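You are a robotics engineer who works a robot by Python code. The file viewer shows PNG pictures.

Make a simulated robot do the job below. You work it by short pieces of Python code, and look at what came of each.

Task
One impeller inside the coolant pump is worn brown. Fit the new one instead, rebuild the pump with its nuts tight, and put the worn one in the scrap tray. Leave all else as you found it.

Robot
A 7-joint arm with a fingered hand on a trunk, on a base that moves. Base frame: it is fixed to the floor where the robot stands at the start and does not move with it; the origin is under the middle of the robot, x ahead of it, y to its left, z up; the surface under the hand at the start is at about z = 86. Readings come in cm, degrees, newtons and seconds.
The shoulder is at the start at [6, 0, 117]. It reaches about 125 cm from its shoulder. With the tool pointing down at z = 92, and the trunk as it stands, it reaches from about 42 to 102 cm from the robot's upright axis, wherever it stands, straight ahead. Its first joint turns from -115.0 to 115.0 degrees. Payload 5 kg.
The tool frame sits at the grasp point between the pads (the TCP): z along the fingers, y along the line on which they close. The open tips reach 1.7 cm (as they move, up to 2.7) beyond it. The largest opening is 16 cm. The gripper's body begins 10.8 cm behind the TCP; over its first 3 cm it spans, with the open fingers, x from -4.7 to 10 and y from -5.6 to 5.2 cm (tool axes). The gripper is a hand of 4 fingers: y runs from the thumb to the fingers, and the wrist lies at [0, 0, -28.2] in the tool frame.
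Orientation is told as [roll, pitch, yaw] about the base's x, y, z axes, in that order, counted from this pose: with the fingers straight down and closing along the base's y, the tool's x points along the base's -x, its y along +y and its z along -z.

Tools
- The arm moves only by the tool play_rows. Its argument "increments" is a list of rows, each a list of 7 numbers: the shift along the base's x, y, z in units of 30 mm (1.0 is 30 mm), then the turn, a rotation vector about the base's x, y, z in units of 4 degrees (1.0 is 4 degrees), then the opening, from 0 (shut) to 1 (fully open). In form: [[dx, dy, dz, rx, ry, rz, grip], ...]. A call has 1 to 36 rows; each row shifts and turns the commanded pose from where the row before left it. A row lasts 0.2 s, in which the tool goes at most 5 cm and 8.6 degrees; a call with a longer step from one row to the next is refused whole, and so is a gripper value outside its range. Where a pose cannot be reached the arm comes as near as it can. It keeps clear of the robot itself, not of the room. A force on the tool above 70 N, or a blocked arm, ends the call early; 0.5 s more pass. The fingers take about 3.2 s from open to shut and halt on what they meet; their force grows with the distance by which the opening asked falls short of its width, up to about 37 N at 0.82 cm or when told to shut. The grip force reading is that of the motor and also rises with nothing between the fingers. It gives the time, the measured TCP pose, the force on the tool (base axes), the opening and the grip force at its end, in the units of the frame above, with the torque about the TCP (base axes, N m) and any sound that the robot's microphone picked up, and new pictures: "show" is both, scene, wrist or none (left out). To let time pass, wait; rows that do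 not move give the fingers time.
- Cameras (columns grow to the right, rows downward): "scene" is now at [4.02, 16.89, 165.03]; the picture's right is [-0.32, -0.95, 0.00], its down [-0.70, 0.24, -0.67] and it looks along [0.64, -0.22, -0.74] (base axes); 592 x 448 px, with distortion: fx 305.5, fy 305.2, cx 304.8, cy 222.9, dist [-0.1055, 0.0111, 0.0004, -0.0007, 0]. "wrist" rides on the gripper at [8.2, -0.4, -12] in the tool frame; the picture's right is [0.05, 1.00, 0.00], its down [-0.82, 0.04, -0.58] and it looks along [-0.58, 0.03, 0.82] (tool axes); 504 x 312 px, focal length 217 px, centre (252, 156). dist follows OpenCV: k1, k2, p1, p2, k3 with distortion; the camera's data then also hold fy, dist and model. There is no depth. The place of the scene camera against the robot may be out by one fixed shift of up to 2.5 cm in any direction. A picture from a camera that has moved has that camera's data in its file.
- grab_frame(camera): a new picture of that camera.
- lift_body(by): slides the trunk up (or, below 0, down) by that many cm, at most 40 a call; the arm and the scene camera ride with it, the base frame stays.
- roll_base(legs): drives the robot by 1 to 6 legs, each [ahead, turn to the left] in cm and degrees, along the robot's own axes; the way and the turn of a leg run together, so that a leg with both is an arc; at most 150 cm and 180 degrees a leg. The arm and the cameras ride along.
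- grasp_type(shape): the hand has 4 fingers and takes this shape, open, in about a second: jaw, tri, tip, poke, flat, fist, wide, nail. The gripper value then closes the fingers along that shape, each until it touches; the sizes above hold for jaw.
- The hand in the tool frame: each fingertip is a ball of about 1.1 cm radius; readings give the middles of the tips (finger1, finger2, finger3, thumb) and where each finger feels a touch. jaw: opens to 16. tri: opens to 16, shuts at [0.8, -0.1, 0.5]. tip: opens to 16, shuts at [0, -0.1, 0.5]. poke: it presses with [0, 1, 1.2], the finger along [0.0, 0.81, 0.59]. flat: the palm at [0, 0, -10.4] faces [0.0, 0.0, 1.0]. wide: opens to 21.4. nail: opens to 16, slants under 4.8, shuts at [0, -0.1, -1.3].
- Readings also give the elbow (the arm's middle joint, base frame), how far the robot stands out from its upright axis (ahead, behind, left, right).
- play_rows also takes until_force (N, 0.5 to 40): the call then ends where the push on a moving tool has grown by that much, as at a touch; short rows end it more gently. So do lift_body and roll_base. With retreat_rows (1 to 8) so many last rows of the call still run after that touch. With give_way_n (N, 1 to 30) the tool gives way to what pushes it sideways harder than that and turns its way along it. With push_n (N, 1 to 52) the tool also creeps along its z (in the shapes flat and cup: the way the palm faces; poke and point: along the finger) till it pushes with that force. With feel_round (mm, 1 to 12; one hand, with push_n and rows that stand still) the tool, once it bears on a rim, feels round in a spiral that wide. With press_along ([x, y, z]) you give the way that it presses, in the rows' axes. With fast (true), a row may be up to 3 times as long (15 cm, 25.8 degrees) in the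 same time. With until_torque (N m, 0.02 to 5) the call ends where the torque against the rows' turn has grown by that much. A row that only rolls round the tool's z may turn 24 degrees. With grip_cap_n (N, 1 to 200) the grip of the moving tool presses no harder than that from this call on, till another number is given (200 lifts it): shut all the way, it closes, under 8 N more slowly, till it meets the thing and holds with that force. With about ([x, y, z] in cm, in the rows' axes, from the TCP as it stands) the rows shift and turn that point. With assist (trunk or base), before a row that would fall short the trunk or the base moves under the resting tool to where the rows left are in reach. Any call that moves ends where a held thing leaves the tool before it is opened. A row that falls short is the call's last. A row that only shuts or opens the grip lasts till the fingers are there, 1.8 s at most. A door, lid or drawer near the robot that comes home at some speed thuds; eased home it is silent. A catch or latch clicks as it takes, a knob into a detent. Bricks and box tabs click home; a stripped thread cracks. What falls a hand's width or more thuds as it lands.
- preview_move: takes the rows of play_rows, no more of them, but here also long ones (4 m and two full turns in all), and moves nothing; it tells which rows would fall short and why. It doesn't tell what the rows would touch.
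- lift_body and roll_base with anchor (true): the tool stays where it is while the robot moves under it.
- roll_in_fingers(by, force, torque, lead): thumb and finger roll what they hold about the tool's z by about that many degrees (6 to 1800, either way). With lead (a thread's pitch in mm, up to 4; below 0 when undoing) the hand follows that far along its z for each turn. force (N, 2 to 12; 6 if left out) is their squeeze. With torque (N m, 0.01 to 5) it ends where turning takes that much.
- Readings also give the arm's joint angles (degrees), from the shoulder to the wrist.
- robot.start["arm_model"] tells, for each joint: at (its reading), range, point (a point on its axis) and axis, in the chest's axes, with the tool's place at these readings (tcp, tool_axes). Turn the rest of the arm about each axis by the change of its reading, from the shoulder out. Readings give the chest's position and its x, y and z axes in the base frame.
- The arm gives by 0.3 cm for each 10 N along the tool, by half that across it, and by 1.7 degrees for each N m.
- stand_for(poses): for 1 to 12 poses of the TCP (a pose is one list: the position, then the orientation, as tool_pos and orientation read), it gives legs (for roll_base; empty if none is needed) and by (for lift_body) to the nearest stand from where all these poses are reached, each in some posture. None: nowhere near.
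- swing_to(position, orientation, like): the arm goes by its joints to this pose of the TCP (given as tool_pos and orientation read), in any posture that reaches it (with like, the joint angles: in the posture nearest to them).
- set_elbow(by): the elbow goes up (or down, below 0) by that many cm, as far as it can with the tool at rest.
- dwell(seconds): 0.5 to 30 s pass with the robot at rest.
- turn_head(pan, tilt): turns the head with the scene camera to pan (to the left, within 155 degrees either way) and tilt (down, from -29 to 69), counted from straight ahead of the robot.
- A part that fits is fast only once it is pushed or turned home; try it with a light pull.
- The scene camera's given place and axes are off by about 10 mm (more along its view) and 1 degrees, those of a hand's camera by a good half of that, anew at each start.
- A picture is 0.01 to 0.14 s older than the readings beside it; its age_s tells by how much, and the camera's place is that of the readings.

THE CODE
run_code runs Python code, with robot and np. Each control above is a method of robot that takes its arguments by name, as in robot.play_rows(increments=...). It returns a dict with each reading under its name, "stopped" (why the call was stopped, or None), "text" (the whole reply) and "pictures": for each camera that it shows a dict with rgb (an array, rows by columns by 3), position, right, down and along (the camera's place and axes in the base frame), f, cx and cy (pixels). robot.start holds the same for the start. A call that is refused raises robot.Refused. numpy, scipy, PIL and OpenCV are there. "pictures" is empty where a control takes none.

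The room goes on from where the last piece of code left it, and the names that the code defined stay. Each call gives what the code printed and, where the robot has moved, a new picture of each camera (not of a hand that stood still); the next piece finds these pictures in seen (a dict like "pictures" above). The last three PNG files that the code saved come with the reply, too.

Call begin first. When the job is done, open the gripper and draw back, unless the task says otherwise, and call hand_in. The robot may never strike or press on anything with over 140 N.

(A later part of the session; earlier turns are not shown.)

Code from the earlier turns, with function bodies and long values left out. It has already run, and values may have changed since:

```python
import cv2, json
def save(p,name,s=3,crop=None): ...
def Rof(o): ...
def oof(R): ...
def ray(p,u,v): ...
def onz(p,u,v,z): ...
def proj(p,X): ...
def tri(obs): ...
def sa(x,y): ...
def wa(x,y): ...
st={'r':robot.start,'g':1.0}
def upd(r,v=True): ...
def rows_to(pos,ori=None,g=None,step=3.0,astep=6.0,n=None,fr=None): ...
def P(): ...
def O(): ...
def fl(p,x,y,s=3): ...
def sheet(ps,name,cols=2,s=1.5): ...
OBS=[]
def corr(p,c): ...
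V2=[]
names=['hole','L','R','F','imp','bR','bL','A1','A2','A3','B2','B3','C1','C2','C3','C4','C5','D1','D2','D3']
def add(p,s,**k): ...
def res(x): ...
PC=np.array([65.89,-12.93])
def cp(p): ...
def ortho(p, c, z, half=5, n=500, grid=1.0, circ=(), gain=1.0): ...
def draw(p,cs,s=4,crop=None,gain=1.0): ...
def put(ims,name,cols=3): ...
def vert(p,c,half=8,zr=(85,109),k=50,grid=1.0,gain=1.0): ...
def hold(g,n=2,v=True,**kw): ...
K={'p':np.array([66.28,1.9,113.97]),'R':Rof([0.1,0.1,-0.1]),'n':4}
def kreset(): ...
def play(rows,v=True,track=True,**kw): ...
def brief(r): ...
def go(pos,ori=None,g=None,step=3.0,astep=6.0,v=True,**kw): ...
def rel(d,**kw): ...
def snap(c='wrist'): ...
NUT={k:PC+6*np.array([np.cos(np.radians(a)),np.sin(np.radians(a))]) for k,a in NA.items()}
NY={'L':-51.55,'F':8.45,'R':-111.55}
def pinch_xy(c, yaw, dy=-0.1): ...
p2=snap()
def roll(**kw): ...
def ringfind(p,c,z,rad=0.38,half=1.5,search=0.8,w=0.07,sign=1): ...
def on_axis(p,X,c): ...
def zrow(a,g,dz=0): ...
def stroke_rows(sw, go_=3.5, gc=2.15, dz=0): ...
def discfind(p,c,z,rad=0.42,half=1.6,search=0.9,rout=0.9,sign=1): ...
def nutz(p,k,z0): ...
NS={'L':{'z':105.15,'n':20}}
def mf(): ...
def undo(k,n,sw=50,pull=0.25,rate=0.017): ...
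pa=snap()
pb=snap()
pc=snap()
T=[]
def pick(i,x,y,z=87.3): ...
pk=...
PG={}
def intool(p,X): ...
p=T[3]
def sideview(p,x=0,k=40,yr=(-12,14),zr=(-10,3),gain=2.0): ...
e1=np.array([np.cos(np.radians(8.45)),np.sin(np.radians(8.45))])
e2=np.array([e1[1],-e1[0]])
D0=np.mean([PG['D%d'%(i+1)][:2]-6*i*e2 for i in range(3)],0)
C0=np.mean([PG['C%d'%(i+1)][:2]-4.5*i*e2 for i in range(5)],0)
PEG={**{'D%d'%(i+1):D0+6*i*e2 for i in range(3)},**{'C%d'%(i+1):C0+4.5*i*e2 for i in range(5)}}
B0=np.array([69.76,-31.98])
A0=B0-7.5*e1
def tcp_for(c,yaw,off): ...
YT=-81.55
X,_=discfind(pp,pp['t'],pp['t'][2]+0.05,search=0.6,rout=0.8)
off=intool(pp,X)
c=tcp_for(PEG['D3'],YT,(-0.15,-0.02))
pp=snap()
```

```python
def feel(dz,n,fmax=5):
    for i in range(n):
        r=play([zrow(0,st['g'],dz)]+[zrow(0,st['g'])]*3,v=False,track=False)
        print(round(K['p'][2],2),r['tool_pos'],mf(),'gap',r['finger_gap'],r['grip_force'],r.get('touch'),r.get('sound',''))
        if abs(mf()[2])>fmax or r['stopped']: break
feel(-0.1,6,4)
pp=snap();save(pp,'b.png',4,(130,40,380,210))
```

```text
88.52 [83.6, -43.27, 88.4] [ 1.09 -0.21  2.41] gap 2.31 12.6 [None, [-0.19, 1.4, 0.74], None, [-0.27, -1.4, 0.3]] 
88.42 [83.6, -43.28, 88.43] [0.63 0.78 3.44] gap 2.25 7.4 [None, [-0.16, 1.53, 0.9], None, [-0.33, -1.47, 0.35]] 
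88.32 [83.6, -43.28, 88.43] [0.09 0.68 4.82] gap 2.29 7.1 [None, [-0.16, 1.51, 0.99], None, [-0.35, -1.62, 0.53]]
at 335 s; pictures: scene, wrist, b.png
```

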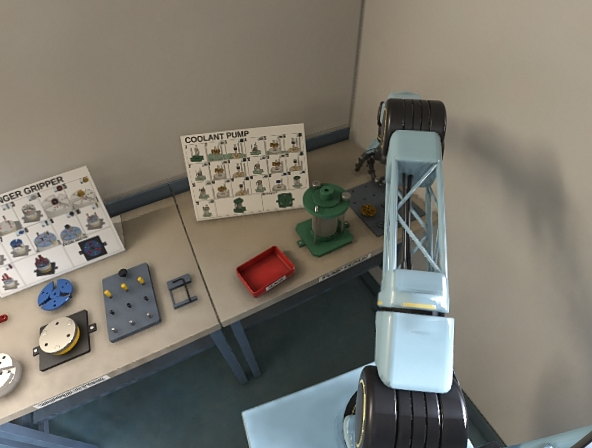

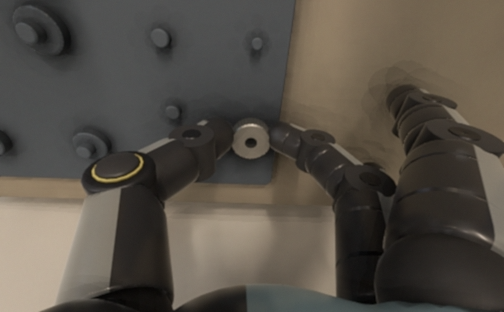

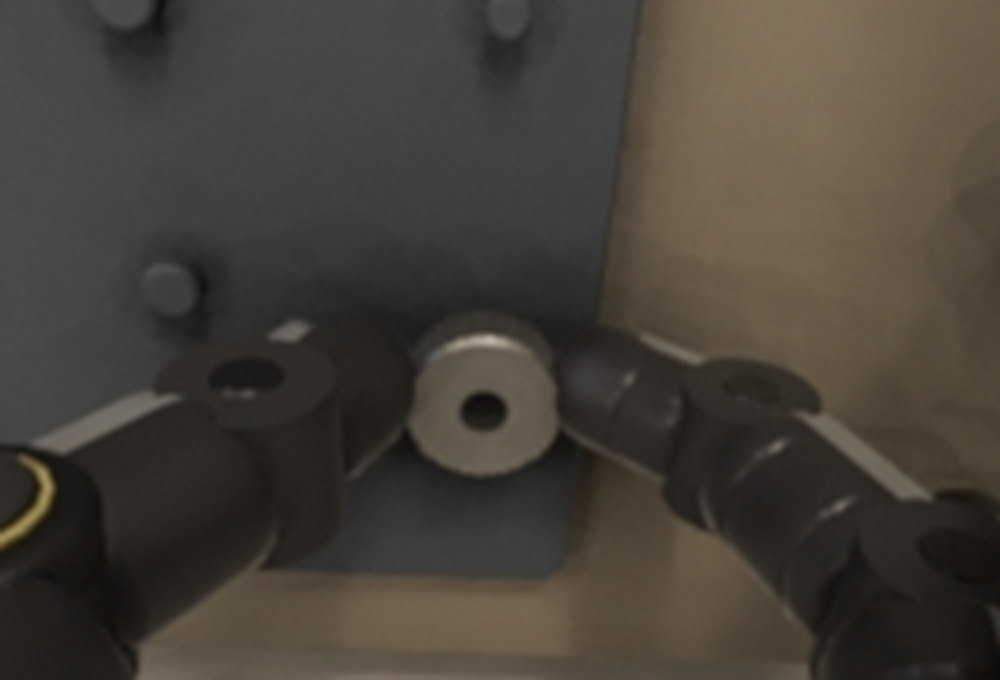

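```python
rel([0,0,0.2],track=False)
hold(3.7/16,2)
rel([0,0,3],step=0.7);pq=snap()
rel([0,0,5]);pr=snap()
o1=discfind(pq,PEG['D3'],88.4,search=0.7,rout=0.8)[0];print(o1,on_axis(pq,o1,PEG['D3']))
put([draw(pq,[],4,(150,30,350,200),1.5),draw(pr,[],4,(150,30,350,200),1.5)],'b.png',2)
```

```text
pos [83.6, -43.3, 88.44] K [ 83.64 -43.4   88.52] ori [0.3, 0.1, -81.7] F [-0.2, 0.8, 3.7] M [0.01, -0.04, 0.03] gap 2.23 gf 7.0 stop None t 335.4
    {'touch': [None, [-0.15, 1.47, 0.86], None, [-0.23, -1.5, 0.36]]}
pos [83.67, -43.47, 88.46] K [ 83.64 -43.4   88.52] ori [0.0, 0.0, -81.7] F [1.1, 0.1, 2.9] M [-0.03, 0.08, -0.01] gap 4.1 gf 0.0 stop None t 337.2
    {'mean force': [0.54, 0.18, 2.68], 'touch': [None, None, None, [-0.03, -3.91, 1.84]]}
pos [83.6, -43.41, 91.32] K [ 83.62 -43.41  91.42] ori [0.2, 0.1, -81.7] F [0.1, 0.7, -0.6] M [0.02, 0.0, 0.03] gap 3.78 gf 0.1 stop None t 338.6
pos [83.68, -43.26, 96.56] K [ 83.64 -43.36  96.47] ori [0.3, 0.1, -81.7] F [0.3, 0.7, -0.2] M [0.02, -0.02, 0.0] gap 3.79 gf 0.0 stop None t 339.4
[ 83.63 -43.72  88.4 ] (np.float64(88.68961637094459), -0.039390123041722534)
at 339 s; pictures: scene, wrist, b.png
```

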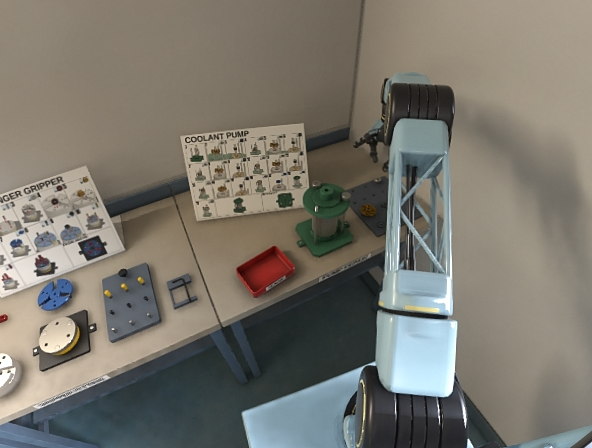

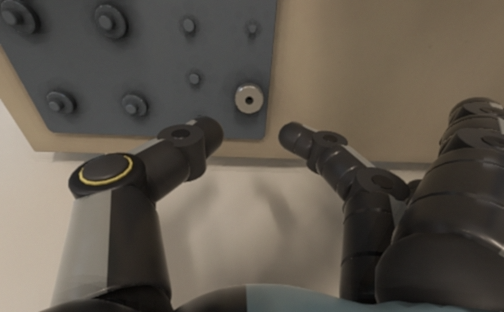

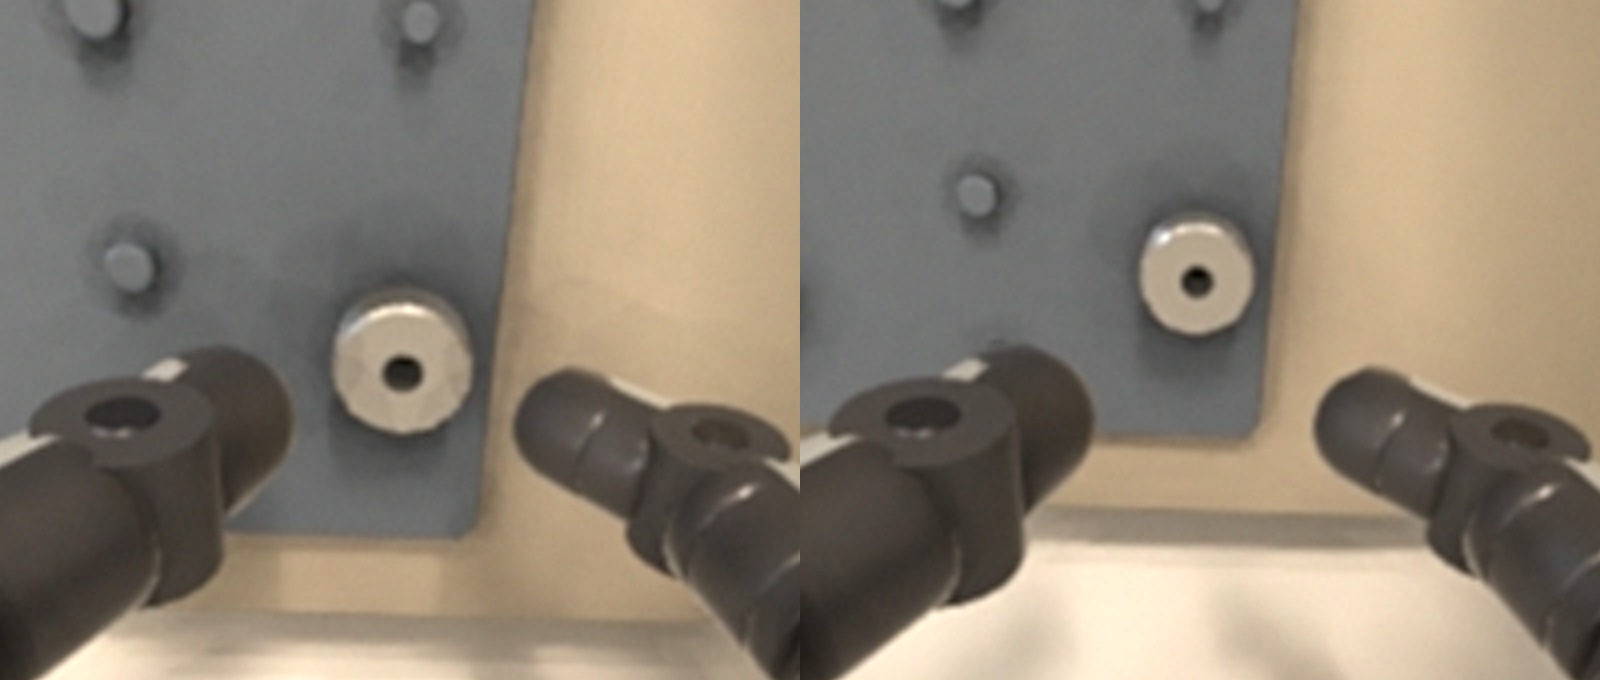

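```python
rel([0,0,16])
k='F'
go([*NUT[k],112],NY[k]-22,g=3.6/16)
go([*NUT[k],107.3],NY[k]-22);pp=snap();print(ringfind(pp,NUT[k],104.75),NUT[k])
go([*NUT[k],105.0],NY[k]-22,step=0.4,until_force=4)
hold(1.7/16,2)
for i in range(14):
    r=play([zrow(2 if i<10 else 6,st['g'])]+[zrow(0,st['g'])]*2,v=False,track=False)
    print(r['orientation'][2],r['moment'],mf(),r['finger_gap'],r['grip_force'],r.get('touch'),r.get('sound',''))
pp=snap();save(pp,'b.png',4,(130,40,380,210))
```

```text
pos [83.63, -43.14, 112.18] K [ 83.64 -43.3  112.4 ] ori [0.2, 0.2, -81.7] F [0.3, -1.3, -1.1] M [-0.01, -0.04, -0.02] gap 3.79 gf 0.0 stop None t 341.1
pos [71.9, -12.31, 112.24] K [ 71.84 -12.1  112.05] ori [-0.3, -0.2, -13.7] F [1.0, 0.5, -0.9] M [-0.02, 0.01, -0.01] gap 3.7 gf 0.1 stop None t 344.0
pos [71.89, -12.15, 107.32] K [ 71.84 -12.07 107.3 ] ori [-0.3, -0.2, -13.8] F [-0.4, 0.1, 0.6] M [0.0, 0.05, 0.0] gap 3.7 gf 0.0 stop None t 345.1
[ 71.87 -12.   104.75] [ 71.82 -12.05]
pos [71.93, -12.1, 104.94] K [ 71.84 -12.06 104.99] ori [-0.3, -0.1, -13.7] F [0.2, 0.5, -0.1] M [-0.02, 0.01, 0.02] gap 3.7 gf 0.1 stop None t 346.7
pos [71.94, -12.14, 104.74] K [ 71.84 -12.06 104.99] ori [-0.1, -0.1, -13.1] F [-0.1, -0.1, -0.3] M [0.09, 0.02, 0.05] gap 2.31 gf 29.2 stop None t 348.3
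    {'mean force': [-0.11, -0.38, 0.2], 'touch': [None, [-0.03, 1.35, 0.54], None, [0.04, -1.31, 0.36]]}
-11.6 [0.07, 0.0, -0.05] [-0.37  0.3  -0.29] 2.31 28.7 [None, [-0.14, 1.49, 0.51], None, [0.04, -1.22, 0.37]] 
-9.6 [0.0, 0.0, -0.04] [ 0.67 -2.76 -2.68] 2.31 28.6 [None, [-0.03, 1.41, 0.61], None, [0.1, -1.27, 0.37]] 
-7.5 [0.01, 0.0, -0.02] [-0.89 -1.89 -3.13] 2.31 28.3 [None, [-0.09, 1.38, 0.55], None, [0.07, -1.36, 0.35]] 
-5.6 [0.01, -0.02, -0.01] [ 0.12 -2.69 -3.01] 2.31 28.5 [None, [-0.07, 1.39, 0.64], None, [0.02, -1.27, 0.42]] 
-3.7 [-0.01, -0.04, -0.03] [ 1.1  -2.66 -3.03] 2.31 28.3 [None, [-0.08, 1.44, 0.59], None, [0.12, -1.26, 0.4]] 
-1.4 [0.02, 0.01, -0.04] [ 1.05 -2.8  -3.11] 2.31 28.4 [None, [-0.01, 1.36, 0.58], None, [0.15, -1.3, 0.4]] 
0.5 [0.02, -0.01, -0.06] [ 0.72 -3.93 -3.21] 2.31 28.7 [None, [-0.06, 1.34, 0.65], None, [0.07, -1.34, 0.36]] 
2.4 [0.01, -0.01, -0.03] [ 0.55 -3.73 -2.98] 2.33 28.0 [None, [-0.11, 1.38, 0.59], None, [0.12, -1.25, 0.38]] 
4.4 [0.02, 0.04, -0.02] [ 1.28 -2.98 -3.13] 2.33 28.6 [None, [-0.15, 1.4, 0.64], None, [0.05, -1.31, 0.44]] 
6.3 [0.01, -0.04, -0.02] [ 1.08 -2.78 -3.05] 2.33 28.3 [None, [-0.12, 1.38, 0.57], None, [0.03, -1.34, 0.3]] 
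12.7 [0.04, -0.02, -0.06] [ 2.5  -1.71 -2.39] 2.34 28.5 [None, [-0.1, 1.42, 0.63], None, [0.1, -1.34, 0.43]] 
18.5 [0.02, -0.01, 0.0] [ 2.43 -1.25 -2.84] 2.3 29.1 [None, [-0.19, 1.36, 0.55], None, [0.1, -1.29, 0.38]] 
24.6 [0.02, 0.04, -0.02] [ 2.31 -2.26 -2.98] 2.3 28.1 [None, [-0.13, 1.44, 0.55], None, [0.06, -1.3, 0.35]] 
30.5 [0.0, -0.01, -0.05] [ 2.55 -0.8  -3.08] 2.3 28.5 [None, [-0.07, 1.42, 0.61], None, [0.08, -1.34, 0.32]]
at 359 s; pictures: scene, wrist, b.png
```

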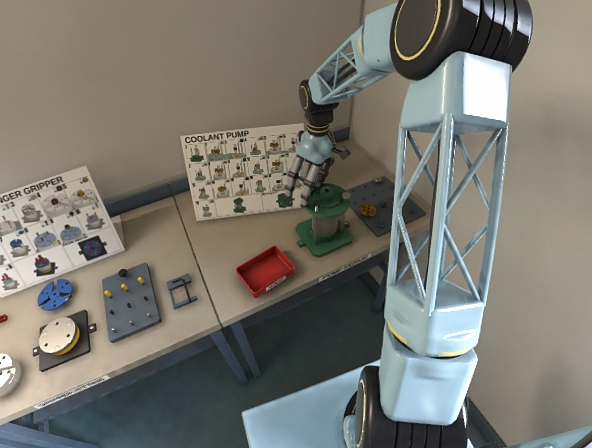

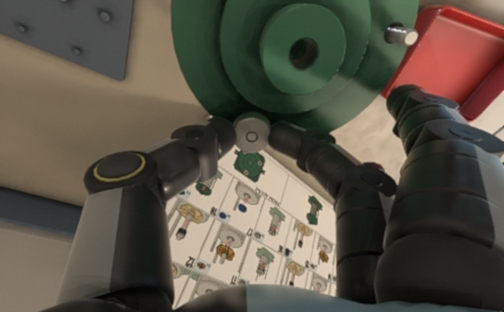

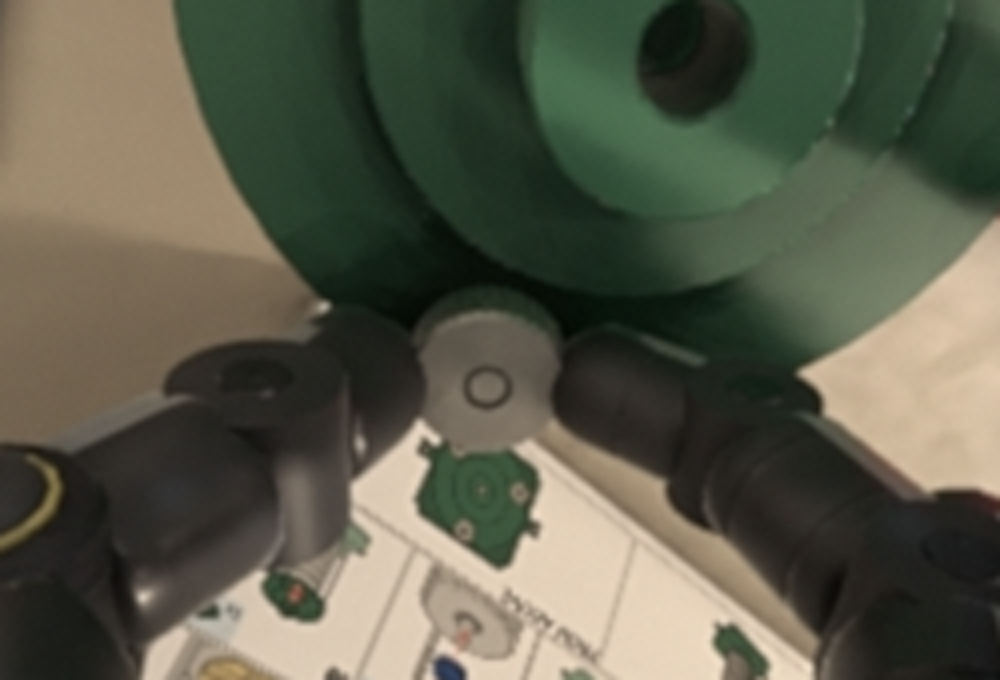

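```python
def undo(k,n,sw=50,pull=0.25,rate=0.019):
    s=NS[k]
    for i in range(n):
        zt=max(105.02,s['z']+0.15)
        go_,gc=3.5/16,2.0/16
        d=np.r_[NUT[k],zt]-K['p']; a=sw/3
        back=(NY[k]-sw/2-oof(K['R'])[2])/3
        pl=pull if s['n']>18 else 0
        rows=[zrow(0,go_)]+[[*(d/9),0,0,back/4,go_]]*3+[zrow(0,go_),zrow(0,gc)]+[zrow(a,gc,pl/3)]*3+[zrow(0,gc)]*(3 if pl else 1)
        r=play([list(map(float,q)) for q in rows],v=False,track=False)
        s['n']+=1; s['z']+=rate
        f=mf()
        if r['stopped']: brief(r);return 'stop'
        if i%4==3 or (pl and f[2]>-1.5):
            zz,lat=nutz(snap(),k,s['z'])
            print(k,s['n'],'F',f,'Mz',r['moment'][2],'gap',r['finger_gap'],'z',round(zz,2),round(s['z'],2),'tcp',r['tool_pos'],r.get('sound',''))
            if pl and f[2]>-1.5:
                r=play([zrow(0,gc,0.15)]*2+[zrow(0,gc)]*3,v=False,track=False)
                print('   extra pull',mf())
                if mf()[2]>-1.5: return 'free'
    return 'more'
NS['F']={'z':104.77,'n':1}
print(undo('F',40))
save(snap(),'b.png',4,(130,60,380,230))
```

```text
F 5 F [-0.8  0.1 -0.5] Mz -0.01 gap 2.46 z 105.0 104.85 tcp [71.83, -11.98, 105.22] 
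F 9 F [ 0.   0.5 -0.1] Mz -0.01 gap 2.42 z 105.05 104.92 tcp [71.83, -11.93, 105.16] 
F 13 F [ 0.1  2.5 -0.6] Mz -0.03 gap 2.42 z 105.01 105.0 tcp [71.74, -12.1, 105.26] 
F 17 F [-1.5  0.2  2.7] Mz -0.05 gap 2.49 z 105.2 105.07 tcp [71.86, -12.07, 105.42] 
F 21 F [-1.87 -0.35 -4.04] Mz 0.01 gap 2.48 z 105.24 105.15 tcp [71.95, -12.05, 105.38] 
F 24 F [ 0.84  0.04 -1.09] Mz -0.03 gap 2.29 z 105.22 105.21 tcp [71.81, -12.16, 105.57] 
   extra pull [-0.93  1.13  5.25]
free
at 465 s; pictures: scene, wrist, b.png
```

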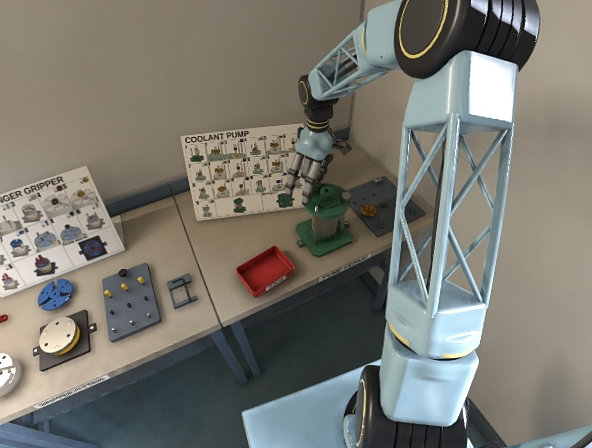

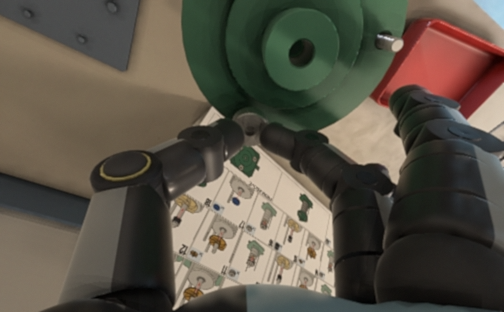

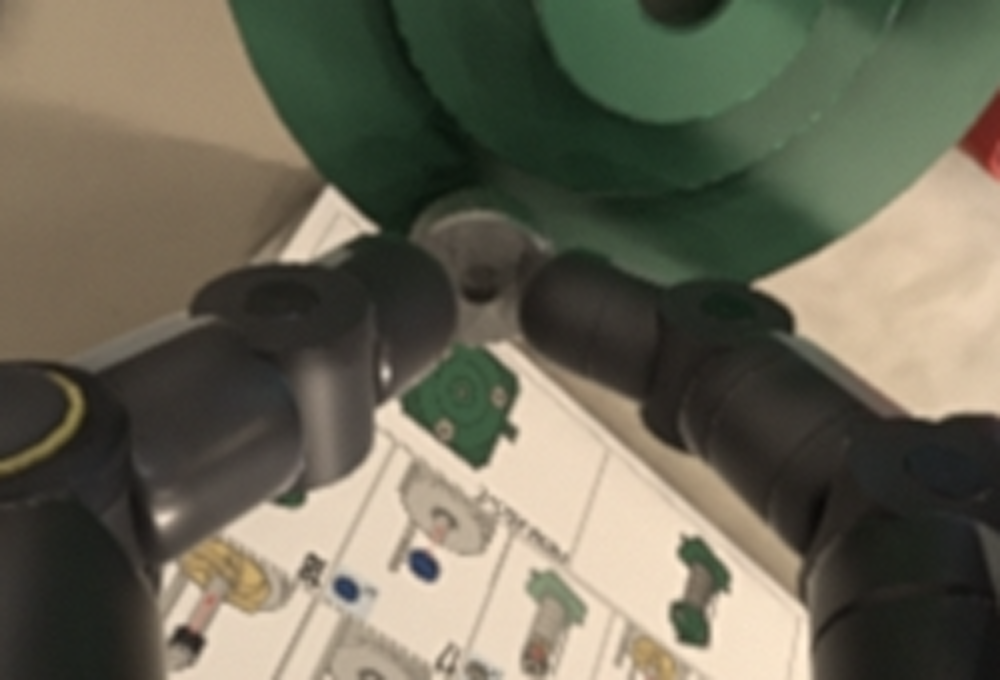

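```python
def undo(k,n,sw=50,pull=0.25,rate=0.019):
    s=NS[k]
    for i in range(n):
        zt=max(105.0,s['z']-0.2)
        go_,gc=3.5/16,2.0/16
        d=np.r_[NUT[k],zt]-K['p']; a=sw/3
        back=(NY[k]-sw/2-oof(K['R'])[2])/3
        pl=pull if s['n']>22 else 0
        rows=[zrow(0,go_)]+[[*(d/9),0,0,back/4,go_]]*3+[zrow(0,go_),zrow(0,gc)]+[zrow(a,gc,pl/3)]*3+[zrow(0,gc)]*(3 if pl else 1)
        r=play([list(map(float,q)) for q in rows],v=False,track=False)
        s['n']+=1; s['z']+=rate
        f=mf()
        if r['stopped']: brief(r);return 'stop'
        if i%4==3 or pl:
            zz,lat=nutz(snap(),k,s['z'])
            print(k,s['n'],'F',f,'Mz',r['moment'][2],'gap',r['finger_gap'],'z',round(zz,2),round(s['z'],2),'tcp',r['tool_pos'],r.get('sound',''))
            if pl and f[2]>-1.5:
                r=play([zrow(0,gc,0.15)]*2+[zrow(0,gc)]*3,v=False,track=False)
                print('   extra pull',mf(),r['finger_gap'])
                if abs(mf()[2])<1.5 and r['finger_gap']>2.25: return 'free'
    return 'more'
print(undo('F',14))
save(snap(),'b.png',4,(130,60,380,230))
```

```text
Traceback (most recent call last):
  File "code30", line 23, in <module>
    print(undo('F',14))
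          ~~~~^^^^^^^^
  File "code30", line 11, in undo
    r=play([list(map(float,q)) for q in rows],v=False,track=False)
  File "code14", line 15, in play
    r=robot.play_rows(increments=ch,**kw)
Refused: row 2 steps farther than a row can; nothing moved
at 465 s; pictures: scene, wrist
```

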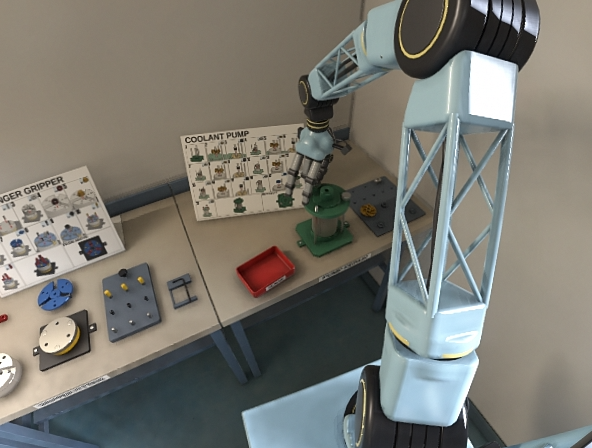

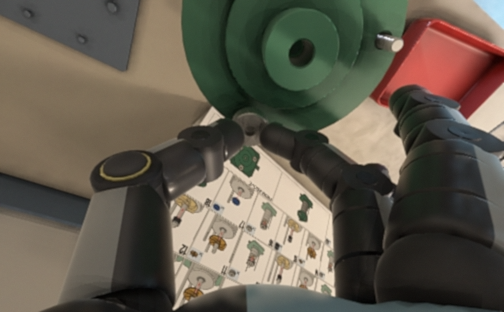

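```python
hold(3.5/16,1)
go([*NUT['F'],105.1],step=0.4)
def undo(k,n,sw=50,pull=0.25,rate=0.019):
    s=NS[k]
    for i in range(n):
        zt=max(105.0,s['z']-0.2)
        go_,gc=3.5/16,2.0/16
        d=np.r_[NUT[k],zt]-K['p']; a=sw/3
        back=(NY[k]-sw/2-oof(K['R'])[2])/3
        pl=pull if s['n']>22 else 0
        rows=[zrow(0,go_),[*(d/3),0,0,0,go_]]+[zrow(back,go_)]*3+[zrow(0,go_),zrow(0,gc)]+[zrow(a,gc)]*3+([zrow(0,gc,pl)]+[zrow(0,gc)]*3 if pl else [zrow(0,gc)])
        r=play([list(map(float,q)) for q in rows],v=False,track=False)
        s['n']+=1; s['z']+=rate
        f=mf()
        if r['stopped']: brief(r);return 'stop'
        if i%4==3 or pl:
            zz,lat=nutz(snap(),k,s['z'])
            print(k,s['n'],'F',f,'Mz',r['moment'][2],'gap',r['finger_gap'],'z',round(zz,2),round(s['z'],2),'tcp',r['tool_pos'],r.get('sound',''))
            if pl and f[2]>-1.5:
                r=play([zrow(0,gc,0.15)]*2+[zrow(0,gc)]*3,v=False,track=False)
                print('   extra pull',mf(),r['finger_gap'])
                if abs(mf()[2])<1.5 and r['finger_gap']>2.25: return 'free'
    return 'more'
print(undo('F',14))
save(snap(),'b.png',4,(130,60,380,230))
```

```text
pos [71.9, -11.96, 106.38] K [ 71.82 -12.05 105.89] ori [-0.1, 0.2, 33.6] F [0.0, -0.5, -0.1] M [-0.01, 0.01, 0.0] gap 3.69 gf 0.0 stop None t 466.9
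    {'mean force': [0.06, -0.1, 0.91]}
pos [71.89, -11.99, 105.07] K [ 71.84 -12.04 105.09] ori [-0.1, 0.2, 33.6] F [0.4, 0.2, 0.0] M [0.0, 0.0, -0.02] gap 3.69 gf 0.1 stop None t 467.8
F 25 F [ 0.1   0.11 -5.19] Mz 0.0 gap 2.4 z 105.25 105.23 tcp [71.76, -12.1, 105.02] 
F 26 F [-2.3  -1.62 -3.09] Mz -0.02 gap 2.41 z 105.13 105.25 tcp [71.69, -12.14, 105.02] 
F 27 F [-1.12  0.35 -4.33] Mz -0.01 gap 2.28 z 105.14 105.26 tcp [71.78, -12.14, 105.14] 
F 28 F [-0.56  0.06 -4.59] Mz -0.05 gap 2.29 z 105.32 105.28 tcp [71.86, -12.11, 105.16] 
F 29 F [ 2.17 -0.25 -4.02] Mz 0.0 gap 2.32 z 105.34 105.3 tcp [71.9, -12.08, 105.16] 
F 30 F [ 0.09 -0.35 -0.39] Mz -0.01 gap 2.42 z 105.6 105.32 tcp [71.79, -12.13, 105.31] 
   extra pull [-0.65  0.44 -0.58] 2.41
free
at 499 s; pictures: scene, wrist, b.png
```

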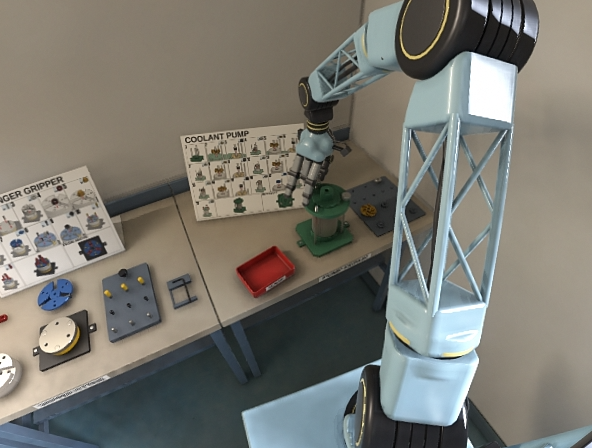

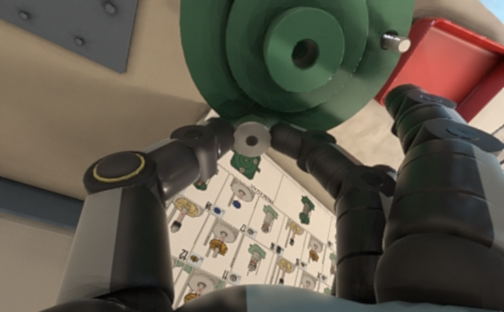

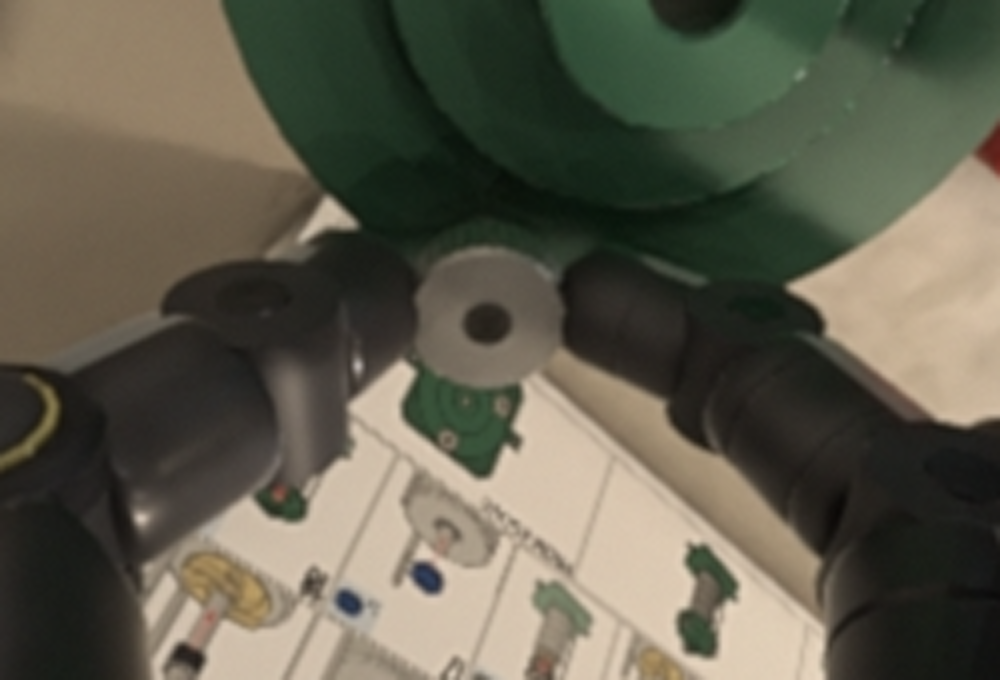

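```python
def nut_off(ztop=0.2):
    p=snap();X,_=discfind(p,p['t'],p['t'][2]+ztop,search=0.6,rout=0.8); return intool(p,X)
def park_nut(peg):
    rel([0,0,2.2],step=0.3,until_force=6,v=False)
    if st['r']['stopped']: brief(st['r']);return
    go([*K['p'][:2],112],v=False)
    go([*PEG[peg],112],YT,v=False)
    go([*PEG[peg],91],YT)
    off=nut_off();print(off)
    c=tcp_for(PEG[peg],YT,off)
    go([*c,89.5],YT,v=False)
    go([*c,88.5],YT,step=0.1,until_force=3)
    return snap()
pp=park_nut('D2');save(pp,'b.png',4,(130,40,380,210))
```

```text
pos [82.71, -37.71, 91.11] K [ 82.75 -37.64  91.02] ori [0.0, 0.2, -81.4] F [0.2, 0.2, -1.0] M [0.0, 0.0, -0.04] gap 2.38 gf 17.1 stop None t 508.8
    {'touch': [None, [0.04, 1.43, 0.44], None, [-0.01, -1.3, 0.4]]}
[-0.05  0.1  -0.2 ]
pos [82.65, -37.66, 88.54] K [ 82.65 -37.61  88.51] ori [0.0, 0.2, -81.4] F [0.3, -0.7, 0.0] M [-0.03, 0.0, 0.01] gap 2.38 gf 17.9 stop None t 512.1
    {'touch': [None, [0.0, 1.41, 0.51], None, [0.02, -1.35, 0.45]]}
at 512 s; pictures: scene, wrist, b.png
```

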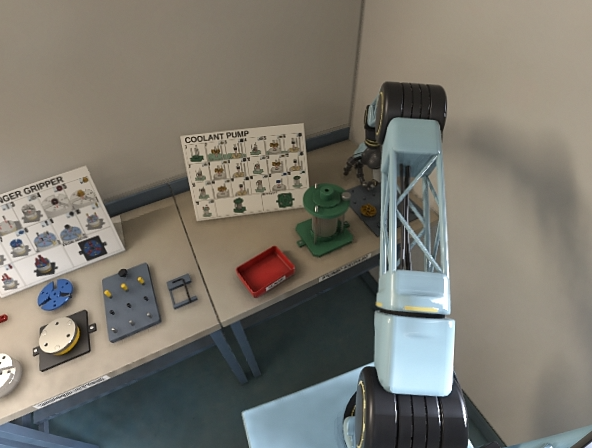

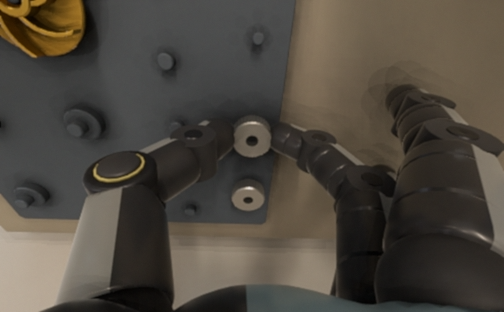

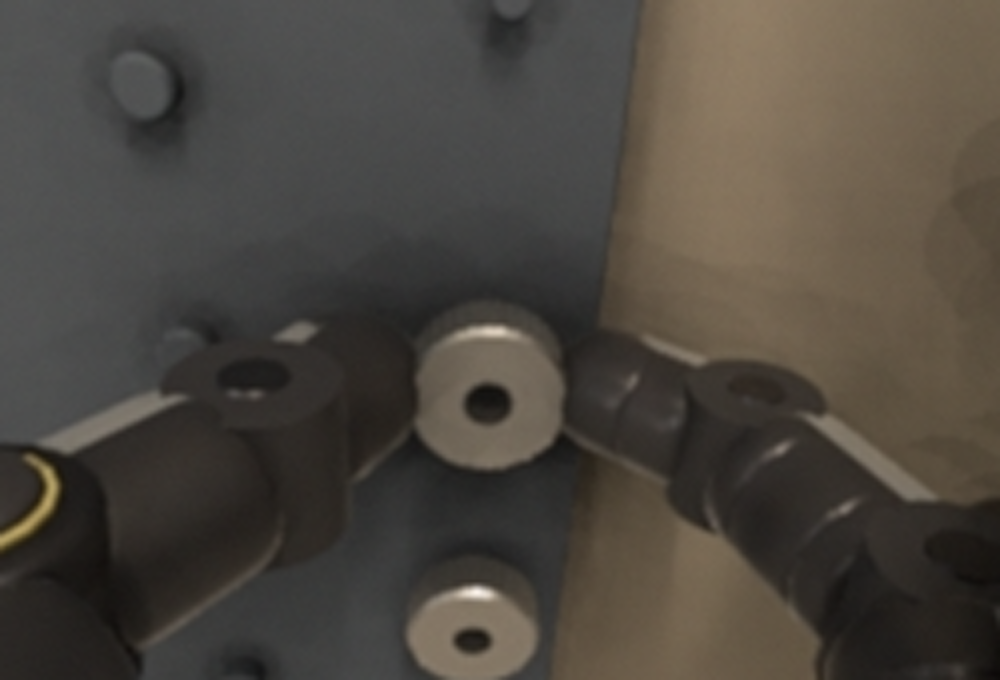

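```python
hold(3.6/16,2,v=False)
rel([0,0,3],step=0.7,v=False);pq=snap()
go([*K['p'][:2],112],v=False)
k='R'
go([*NUT[k],112],NY[k]+25,g=3.6/16)
go([*NUT[k],107.3],NY[k]+25);pp=snap();print(ringfind(pp,NUT[k],104.75),NUT[k])
go([*NUT[k],105.0],NY[k]+25,step=0.4,until_force=4)
NS['R']={'z':104.75,'n':0}
print(undo('R',36))
put([draw(pq,[],4,(150,30,350,200),1.5),draw(snap(),[],4,(150,30,350,200),1.2)],'b.png',2)
```

```text
pos [63.78, -18.48, 111.98] K [ 63.7  -18.51 112.  ] ori [0.1, -0.3, -86.4] F [-0.2, -0.2, -0.2] M [-0.02, 0.03, -0.02] gap 3.66 gf 0.1 stop None t 519.4
pos [63.88, -18.55, 107.28] K [ 63.72 -18.52 107.3 ] ori [-0.2, -0.1, -86.4] F [-0.5, -0.4, 0.8] M [0.01, -0.02, -0.03] gap 3.66 gf 0.1 stop None t 520.3
[ 63.66 -18.58 104.75] [ 63.69 -18.51]
pos [63.62, -18.61, 104.9] K [ 63.68 -18.53 104.98] ori [-0.2, -0.1, -86.4] F [-0.7, 0.1, 0.1] M [-0.01, 0.04, -0.01] gap 3.66 gf 0.1 stop None t 521.9
R 4 F [ 1.8 -1.1  0.5] Mz 0.0 gap 2.52 z 104.95 104.83 tcp [63.65, -18.65, 105.2] 
R 8 F [ 3.4 -2.7  0.1] Mz -0.03 gap 2.42 z 105.17 104.9 tcp [63.63, -18.54, 105.21] 
R 12 F [ 2.  -2.4 -0.3] Mz -0.04 gap 2.37 z 105.1 104.98 tcp [63.56, -18.74, 105.05] 
R 16 F [ 2.8 -0.9  0.2] Mz -0.03 gap 2.33 z 105.14 105.05 tcp [63.68, -18.61, 105.22] 
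R 20 F [-0.8 -0.4 -0.1] Mz -0.03 gap 2.45 z 105.16 105.13 tcp [63.7, -18.51, 105.19] 
R 24 F [ 3.42 -0.48 -4.51] Mz -0.02 gap 2.4 z 105.33 105.21 tcp [63.69, -18.53, 105.1] 
R 25 F [ 2.74 -3.73 -3.64] Mz 0.01 gap 2.36 z 105.32 105.23 tcp [63.7, -18.55, 105.4] 
R 26 F [ 1.92 -3.94 -2.36] Mz -0.02 gap 2.53 z 105.34 105.24 tcp [63.63, -18.68, 105.23] 
R 27 F [ 0.34 -1.2  -5.97] Mz -0.02 gap 2.47 z 105.4 105.26 tcp [63.75, -18.54, 105.24] 
R 28 F [ 2.42 -3.7  -2.92] Mz 0.0 gap 2.44 z 105.36 105.28 tcp [63.7, -18.55, 105.19] 
R 29 F [-0.22 -0.36 -4.48] Mz -0.03 gap 2.5 z 105.36 105.3 tcp [63.73, -18.54, 105.29] 
R 30 F [ 2.08 -1.26 -0.19] Mz -0.01 gap 2.44 z 105.52 105.32 tcp [63.63, -18.58, 105.42] 
   extra pull [ 0.3  -0.37 -0.38] 2.48
free
at 665 s; pictures: scene, wrist, b.png
```

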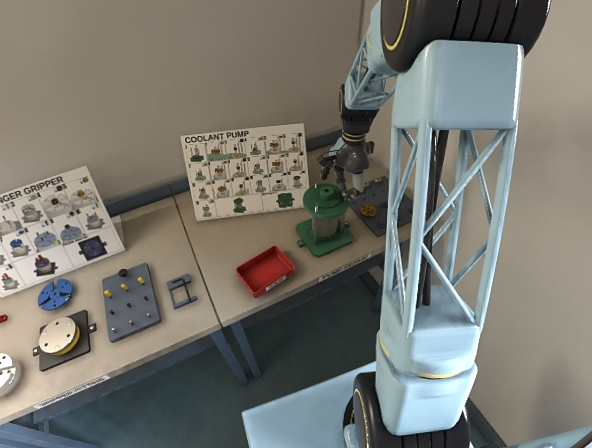

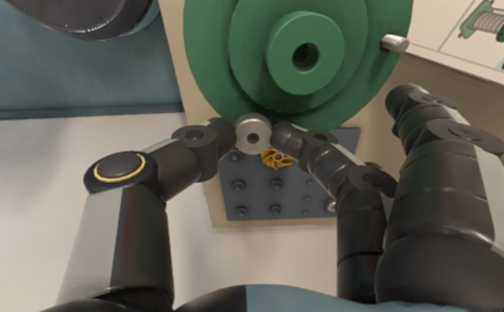

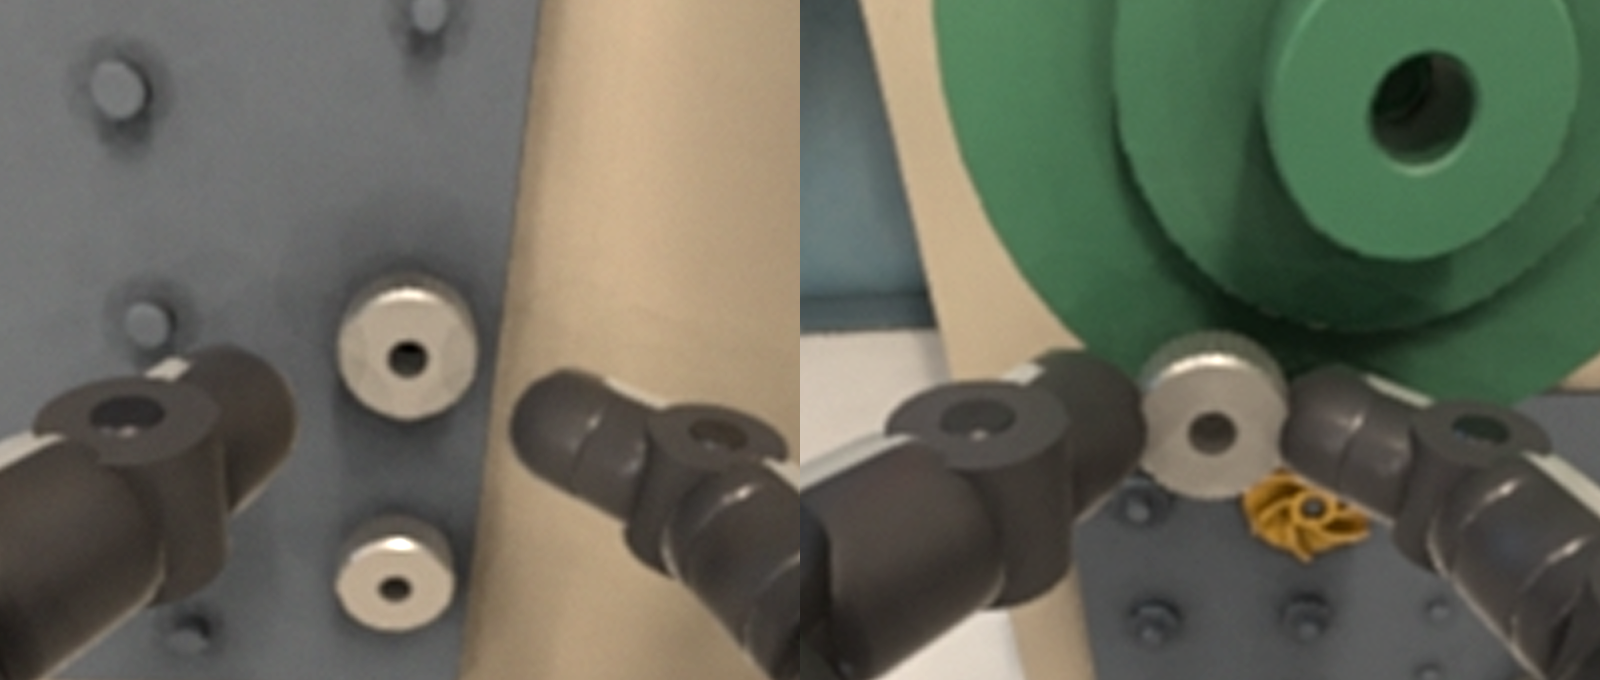

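```python
pp=park_nut('D1')
if P()[2]<88.8:
    hold(3.6/16,2,v=False)
    rel([0,0,3],step=0.7,v=False)
pq=snap()
put([draw(pp,[],4,(150,30,350,230),1.5),draw(pq,[],4,(150,30,350,230),1.5)],'b.png',2)
```

```text
pos [81.88, -31.7, 91.16] K [ 81.88 -31.7   91.03] ori [-0.1, 0.1, -81.7] F [-1.4, 0.3, -1.1] M [-0.01, -0.02, -0.01] gap 2.4 gf 19.9 stop None t 672.9
    {'touch': [None, [0.05, 1.41, 0.49], None, [0.08, -1.25, 0.23]]}
[ 0.17  0.16 -0.2 ]
pos [81.8, -31.95, 88.6] K [ 81.76 -31.9   88.52] ori [-0.1, 0.1, -81.7] F [0.4, 0.2, -0.4] M [-0.03, -0.01, 0.0] gap 2.4 gf 19.9 stop None t 676.2
    {'touch': [None, [0.0, 1.47, 0.44], None, [0.08, -1.32, 0.25]]}
at 679 s; pictures: scene, wrist, b.png
```

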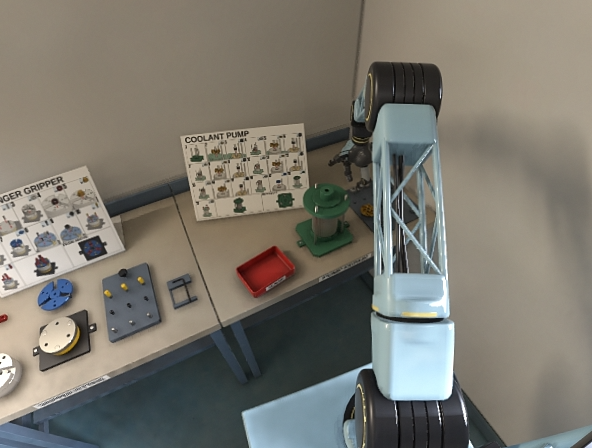

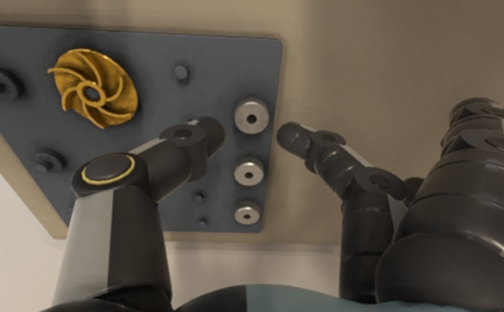

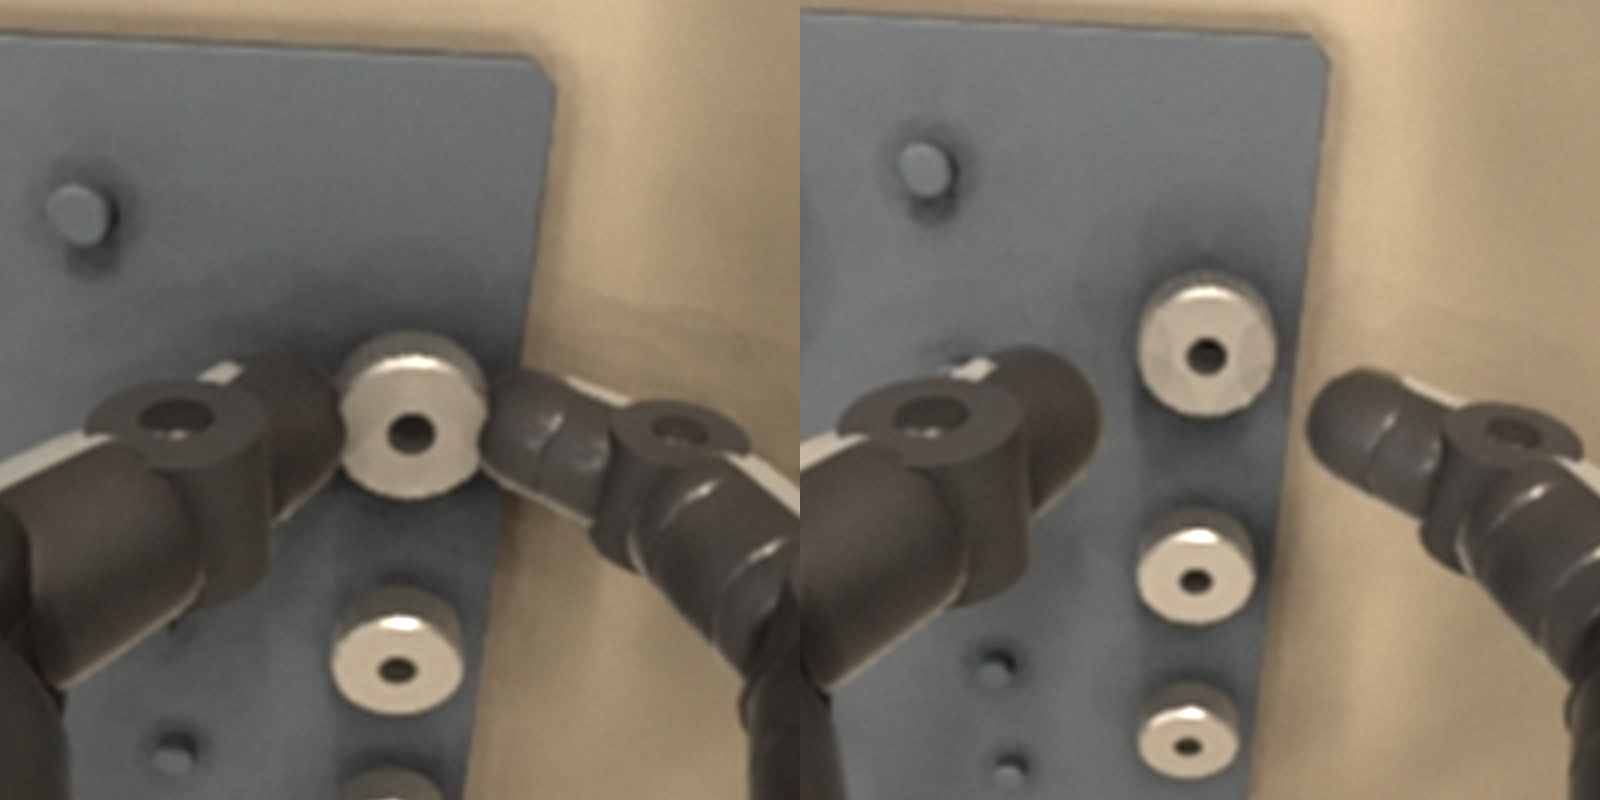

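```python
go([*K['p'][:2],112],v=False)
Y0=8.45
go([*PC,112],Y0,g=5.4/16)
go([*PC,109],Y0);pc0=snap()
go([*PC,105.75],Y0,step=0.4,until_force=4)
hold(2.8/16,3)
pc1=snap()
for i in range(4):
    r=play([zrow(0,st['g'],0.25)]+[zrow(0,st['g'])]*3,v=False,track=False);print(r['tool_pos'],mf(),r['finger_gap'],r['grip_force'])
pc2=snap()
put([ortho(pc0,PC,106.4,4,circ=[2,0.7]),ortho(pc1,PC,106.4,4,circ=[2,0.7]),ortho(pc2,PC,107.2,4,circ=[2,.7])],'a.png',3)
```

```text
pos [65.91, -12.94, 111.93] K [ 65.89 -12.93 111.99] ori [0.1, 0.0, 8.7] F [0.4, -0.2, -0.9] M [-0.01, 0.03, -0.01] gap 5.35 gf 0.0 stop None t 685.1
pos [65.83, -13.11, 108.92] K [ 65.88 -12.96 108.99] ori [0.2, 0.1, 8.7] F [-0.6, -0.1, -1.2] M [0.03, 0.03, 0.04] gap 5.35 gf 0.1 stop None t 686.0
pos [66.03, -13.08, 105.81] K [ 65.91 -12.95 105.76] ori [0.2, 0.1, 8.7] F [0.0, 0.3, 0.4] M [-0.03, 0.01, 0.0] gap 5.35 gf 0.0 stop None t 688.2
pos [66.05, -13.05, 105.79] K [ 65.91 -12.95 105.76] ori [0.3, -0.1, 8.6] F [0.6, 1.6, -0.4] M [0.04, 0.03, 0.02] gap 3.55 gf 17.0 stop None t 689.9
    {'mean force': [0.68, 0.37, -0.11], 'touch': [None, [0.13, 2.05, 0.53], None, [0.24, -2.01, 0.42]]}
[65.98, -13.0, 105.78] [ 1.64  0.44 -4.47] 3.44 30.6
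[66.02, -12.92, 106.14] [ 0.69  0.03 -6.22] 3.5 31.7
[66.01, -13.0, 106.28] [ 0.38  0.38 -5.95] 3.5 31.3
[66.01, -13.1, 106.54] [ 0.44  1.42 -6.2 ] 3.51 31.2
at 694 s; pictures: scene, wrist, a.png
```

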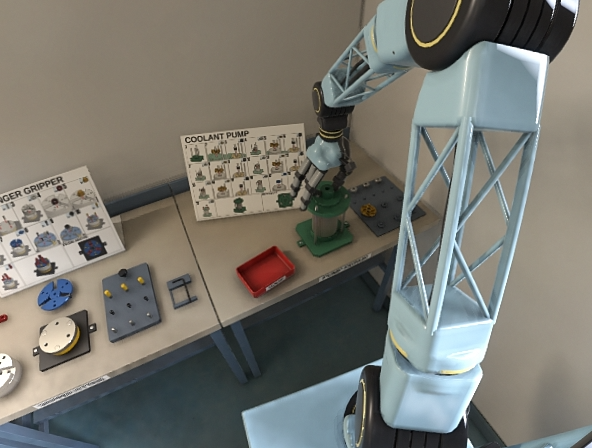

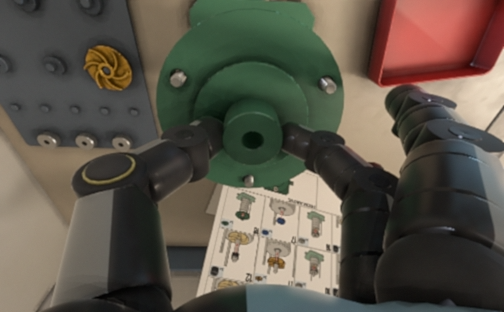

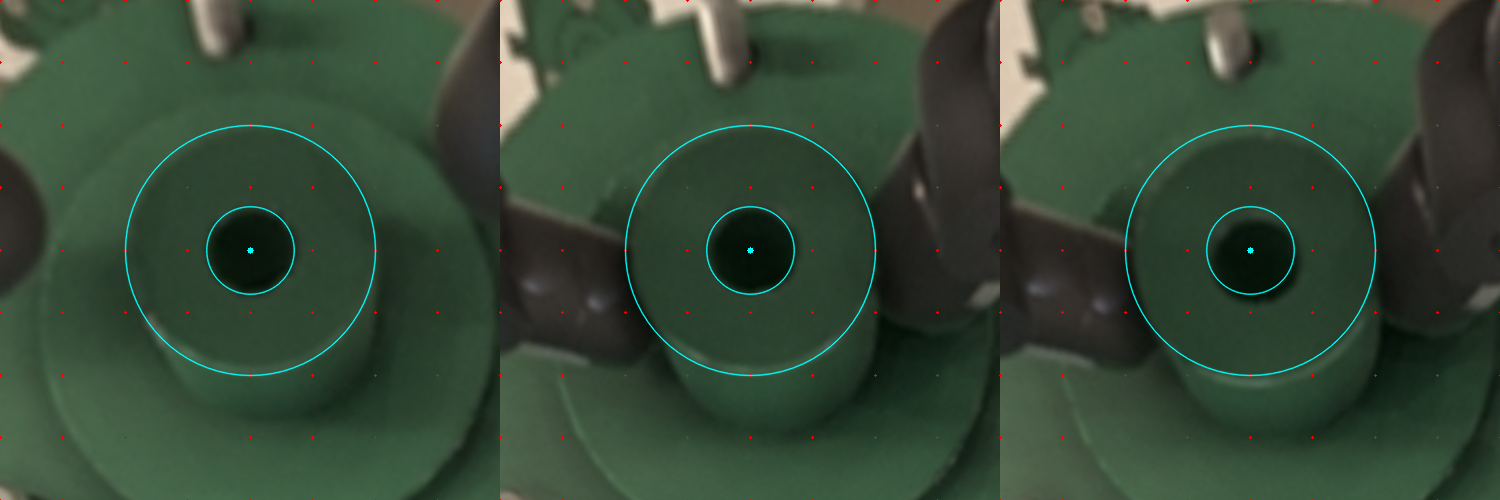

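```python
rel([0,0,4],step=0.3,until_force=6,track=False)
pc3=snap()
rel([0,0,3],step=1,track=False)
pc4=snap()
put([draw(pc3,[],3,(120,0,400,230)),draw(pc4,[],3,(120,0,400,230))],'a.png',2)
save(snap('scene'),'b.png',6,(270,130,400,270))
```

```text
pos [65.83, -13.09, 110.85] K [ 65.91 -12.95 110.76] ori [0.2, -0.1, 8.6] F [0.7, 0.1, -6.4] M [0.03, -0.05, -0.02] gap 3.51 gf 31.5 stop None t 697.1
    {'touch': [None, [0.15, 2.04, 0.56], None, [0.25, -1.96, 0.31]]}
pos [65.91, -13.1, 113.87] K [ 65.91 -12.95 113.76] ori [0.2, -0.1, 8.6] F [-0.7, -1.2, -5.0] M [-0.02, -0.06, -0.01] gap 3.51 gf 31.8 stop None t 698.5
    {'touch': [None, [0.25, 2.0, 0.61], None, [0.17, -1.88, 0.4]]}
at 699 s; pictures: scene, wrist, a.png, b.png
```

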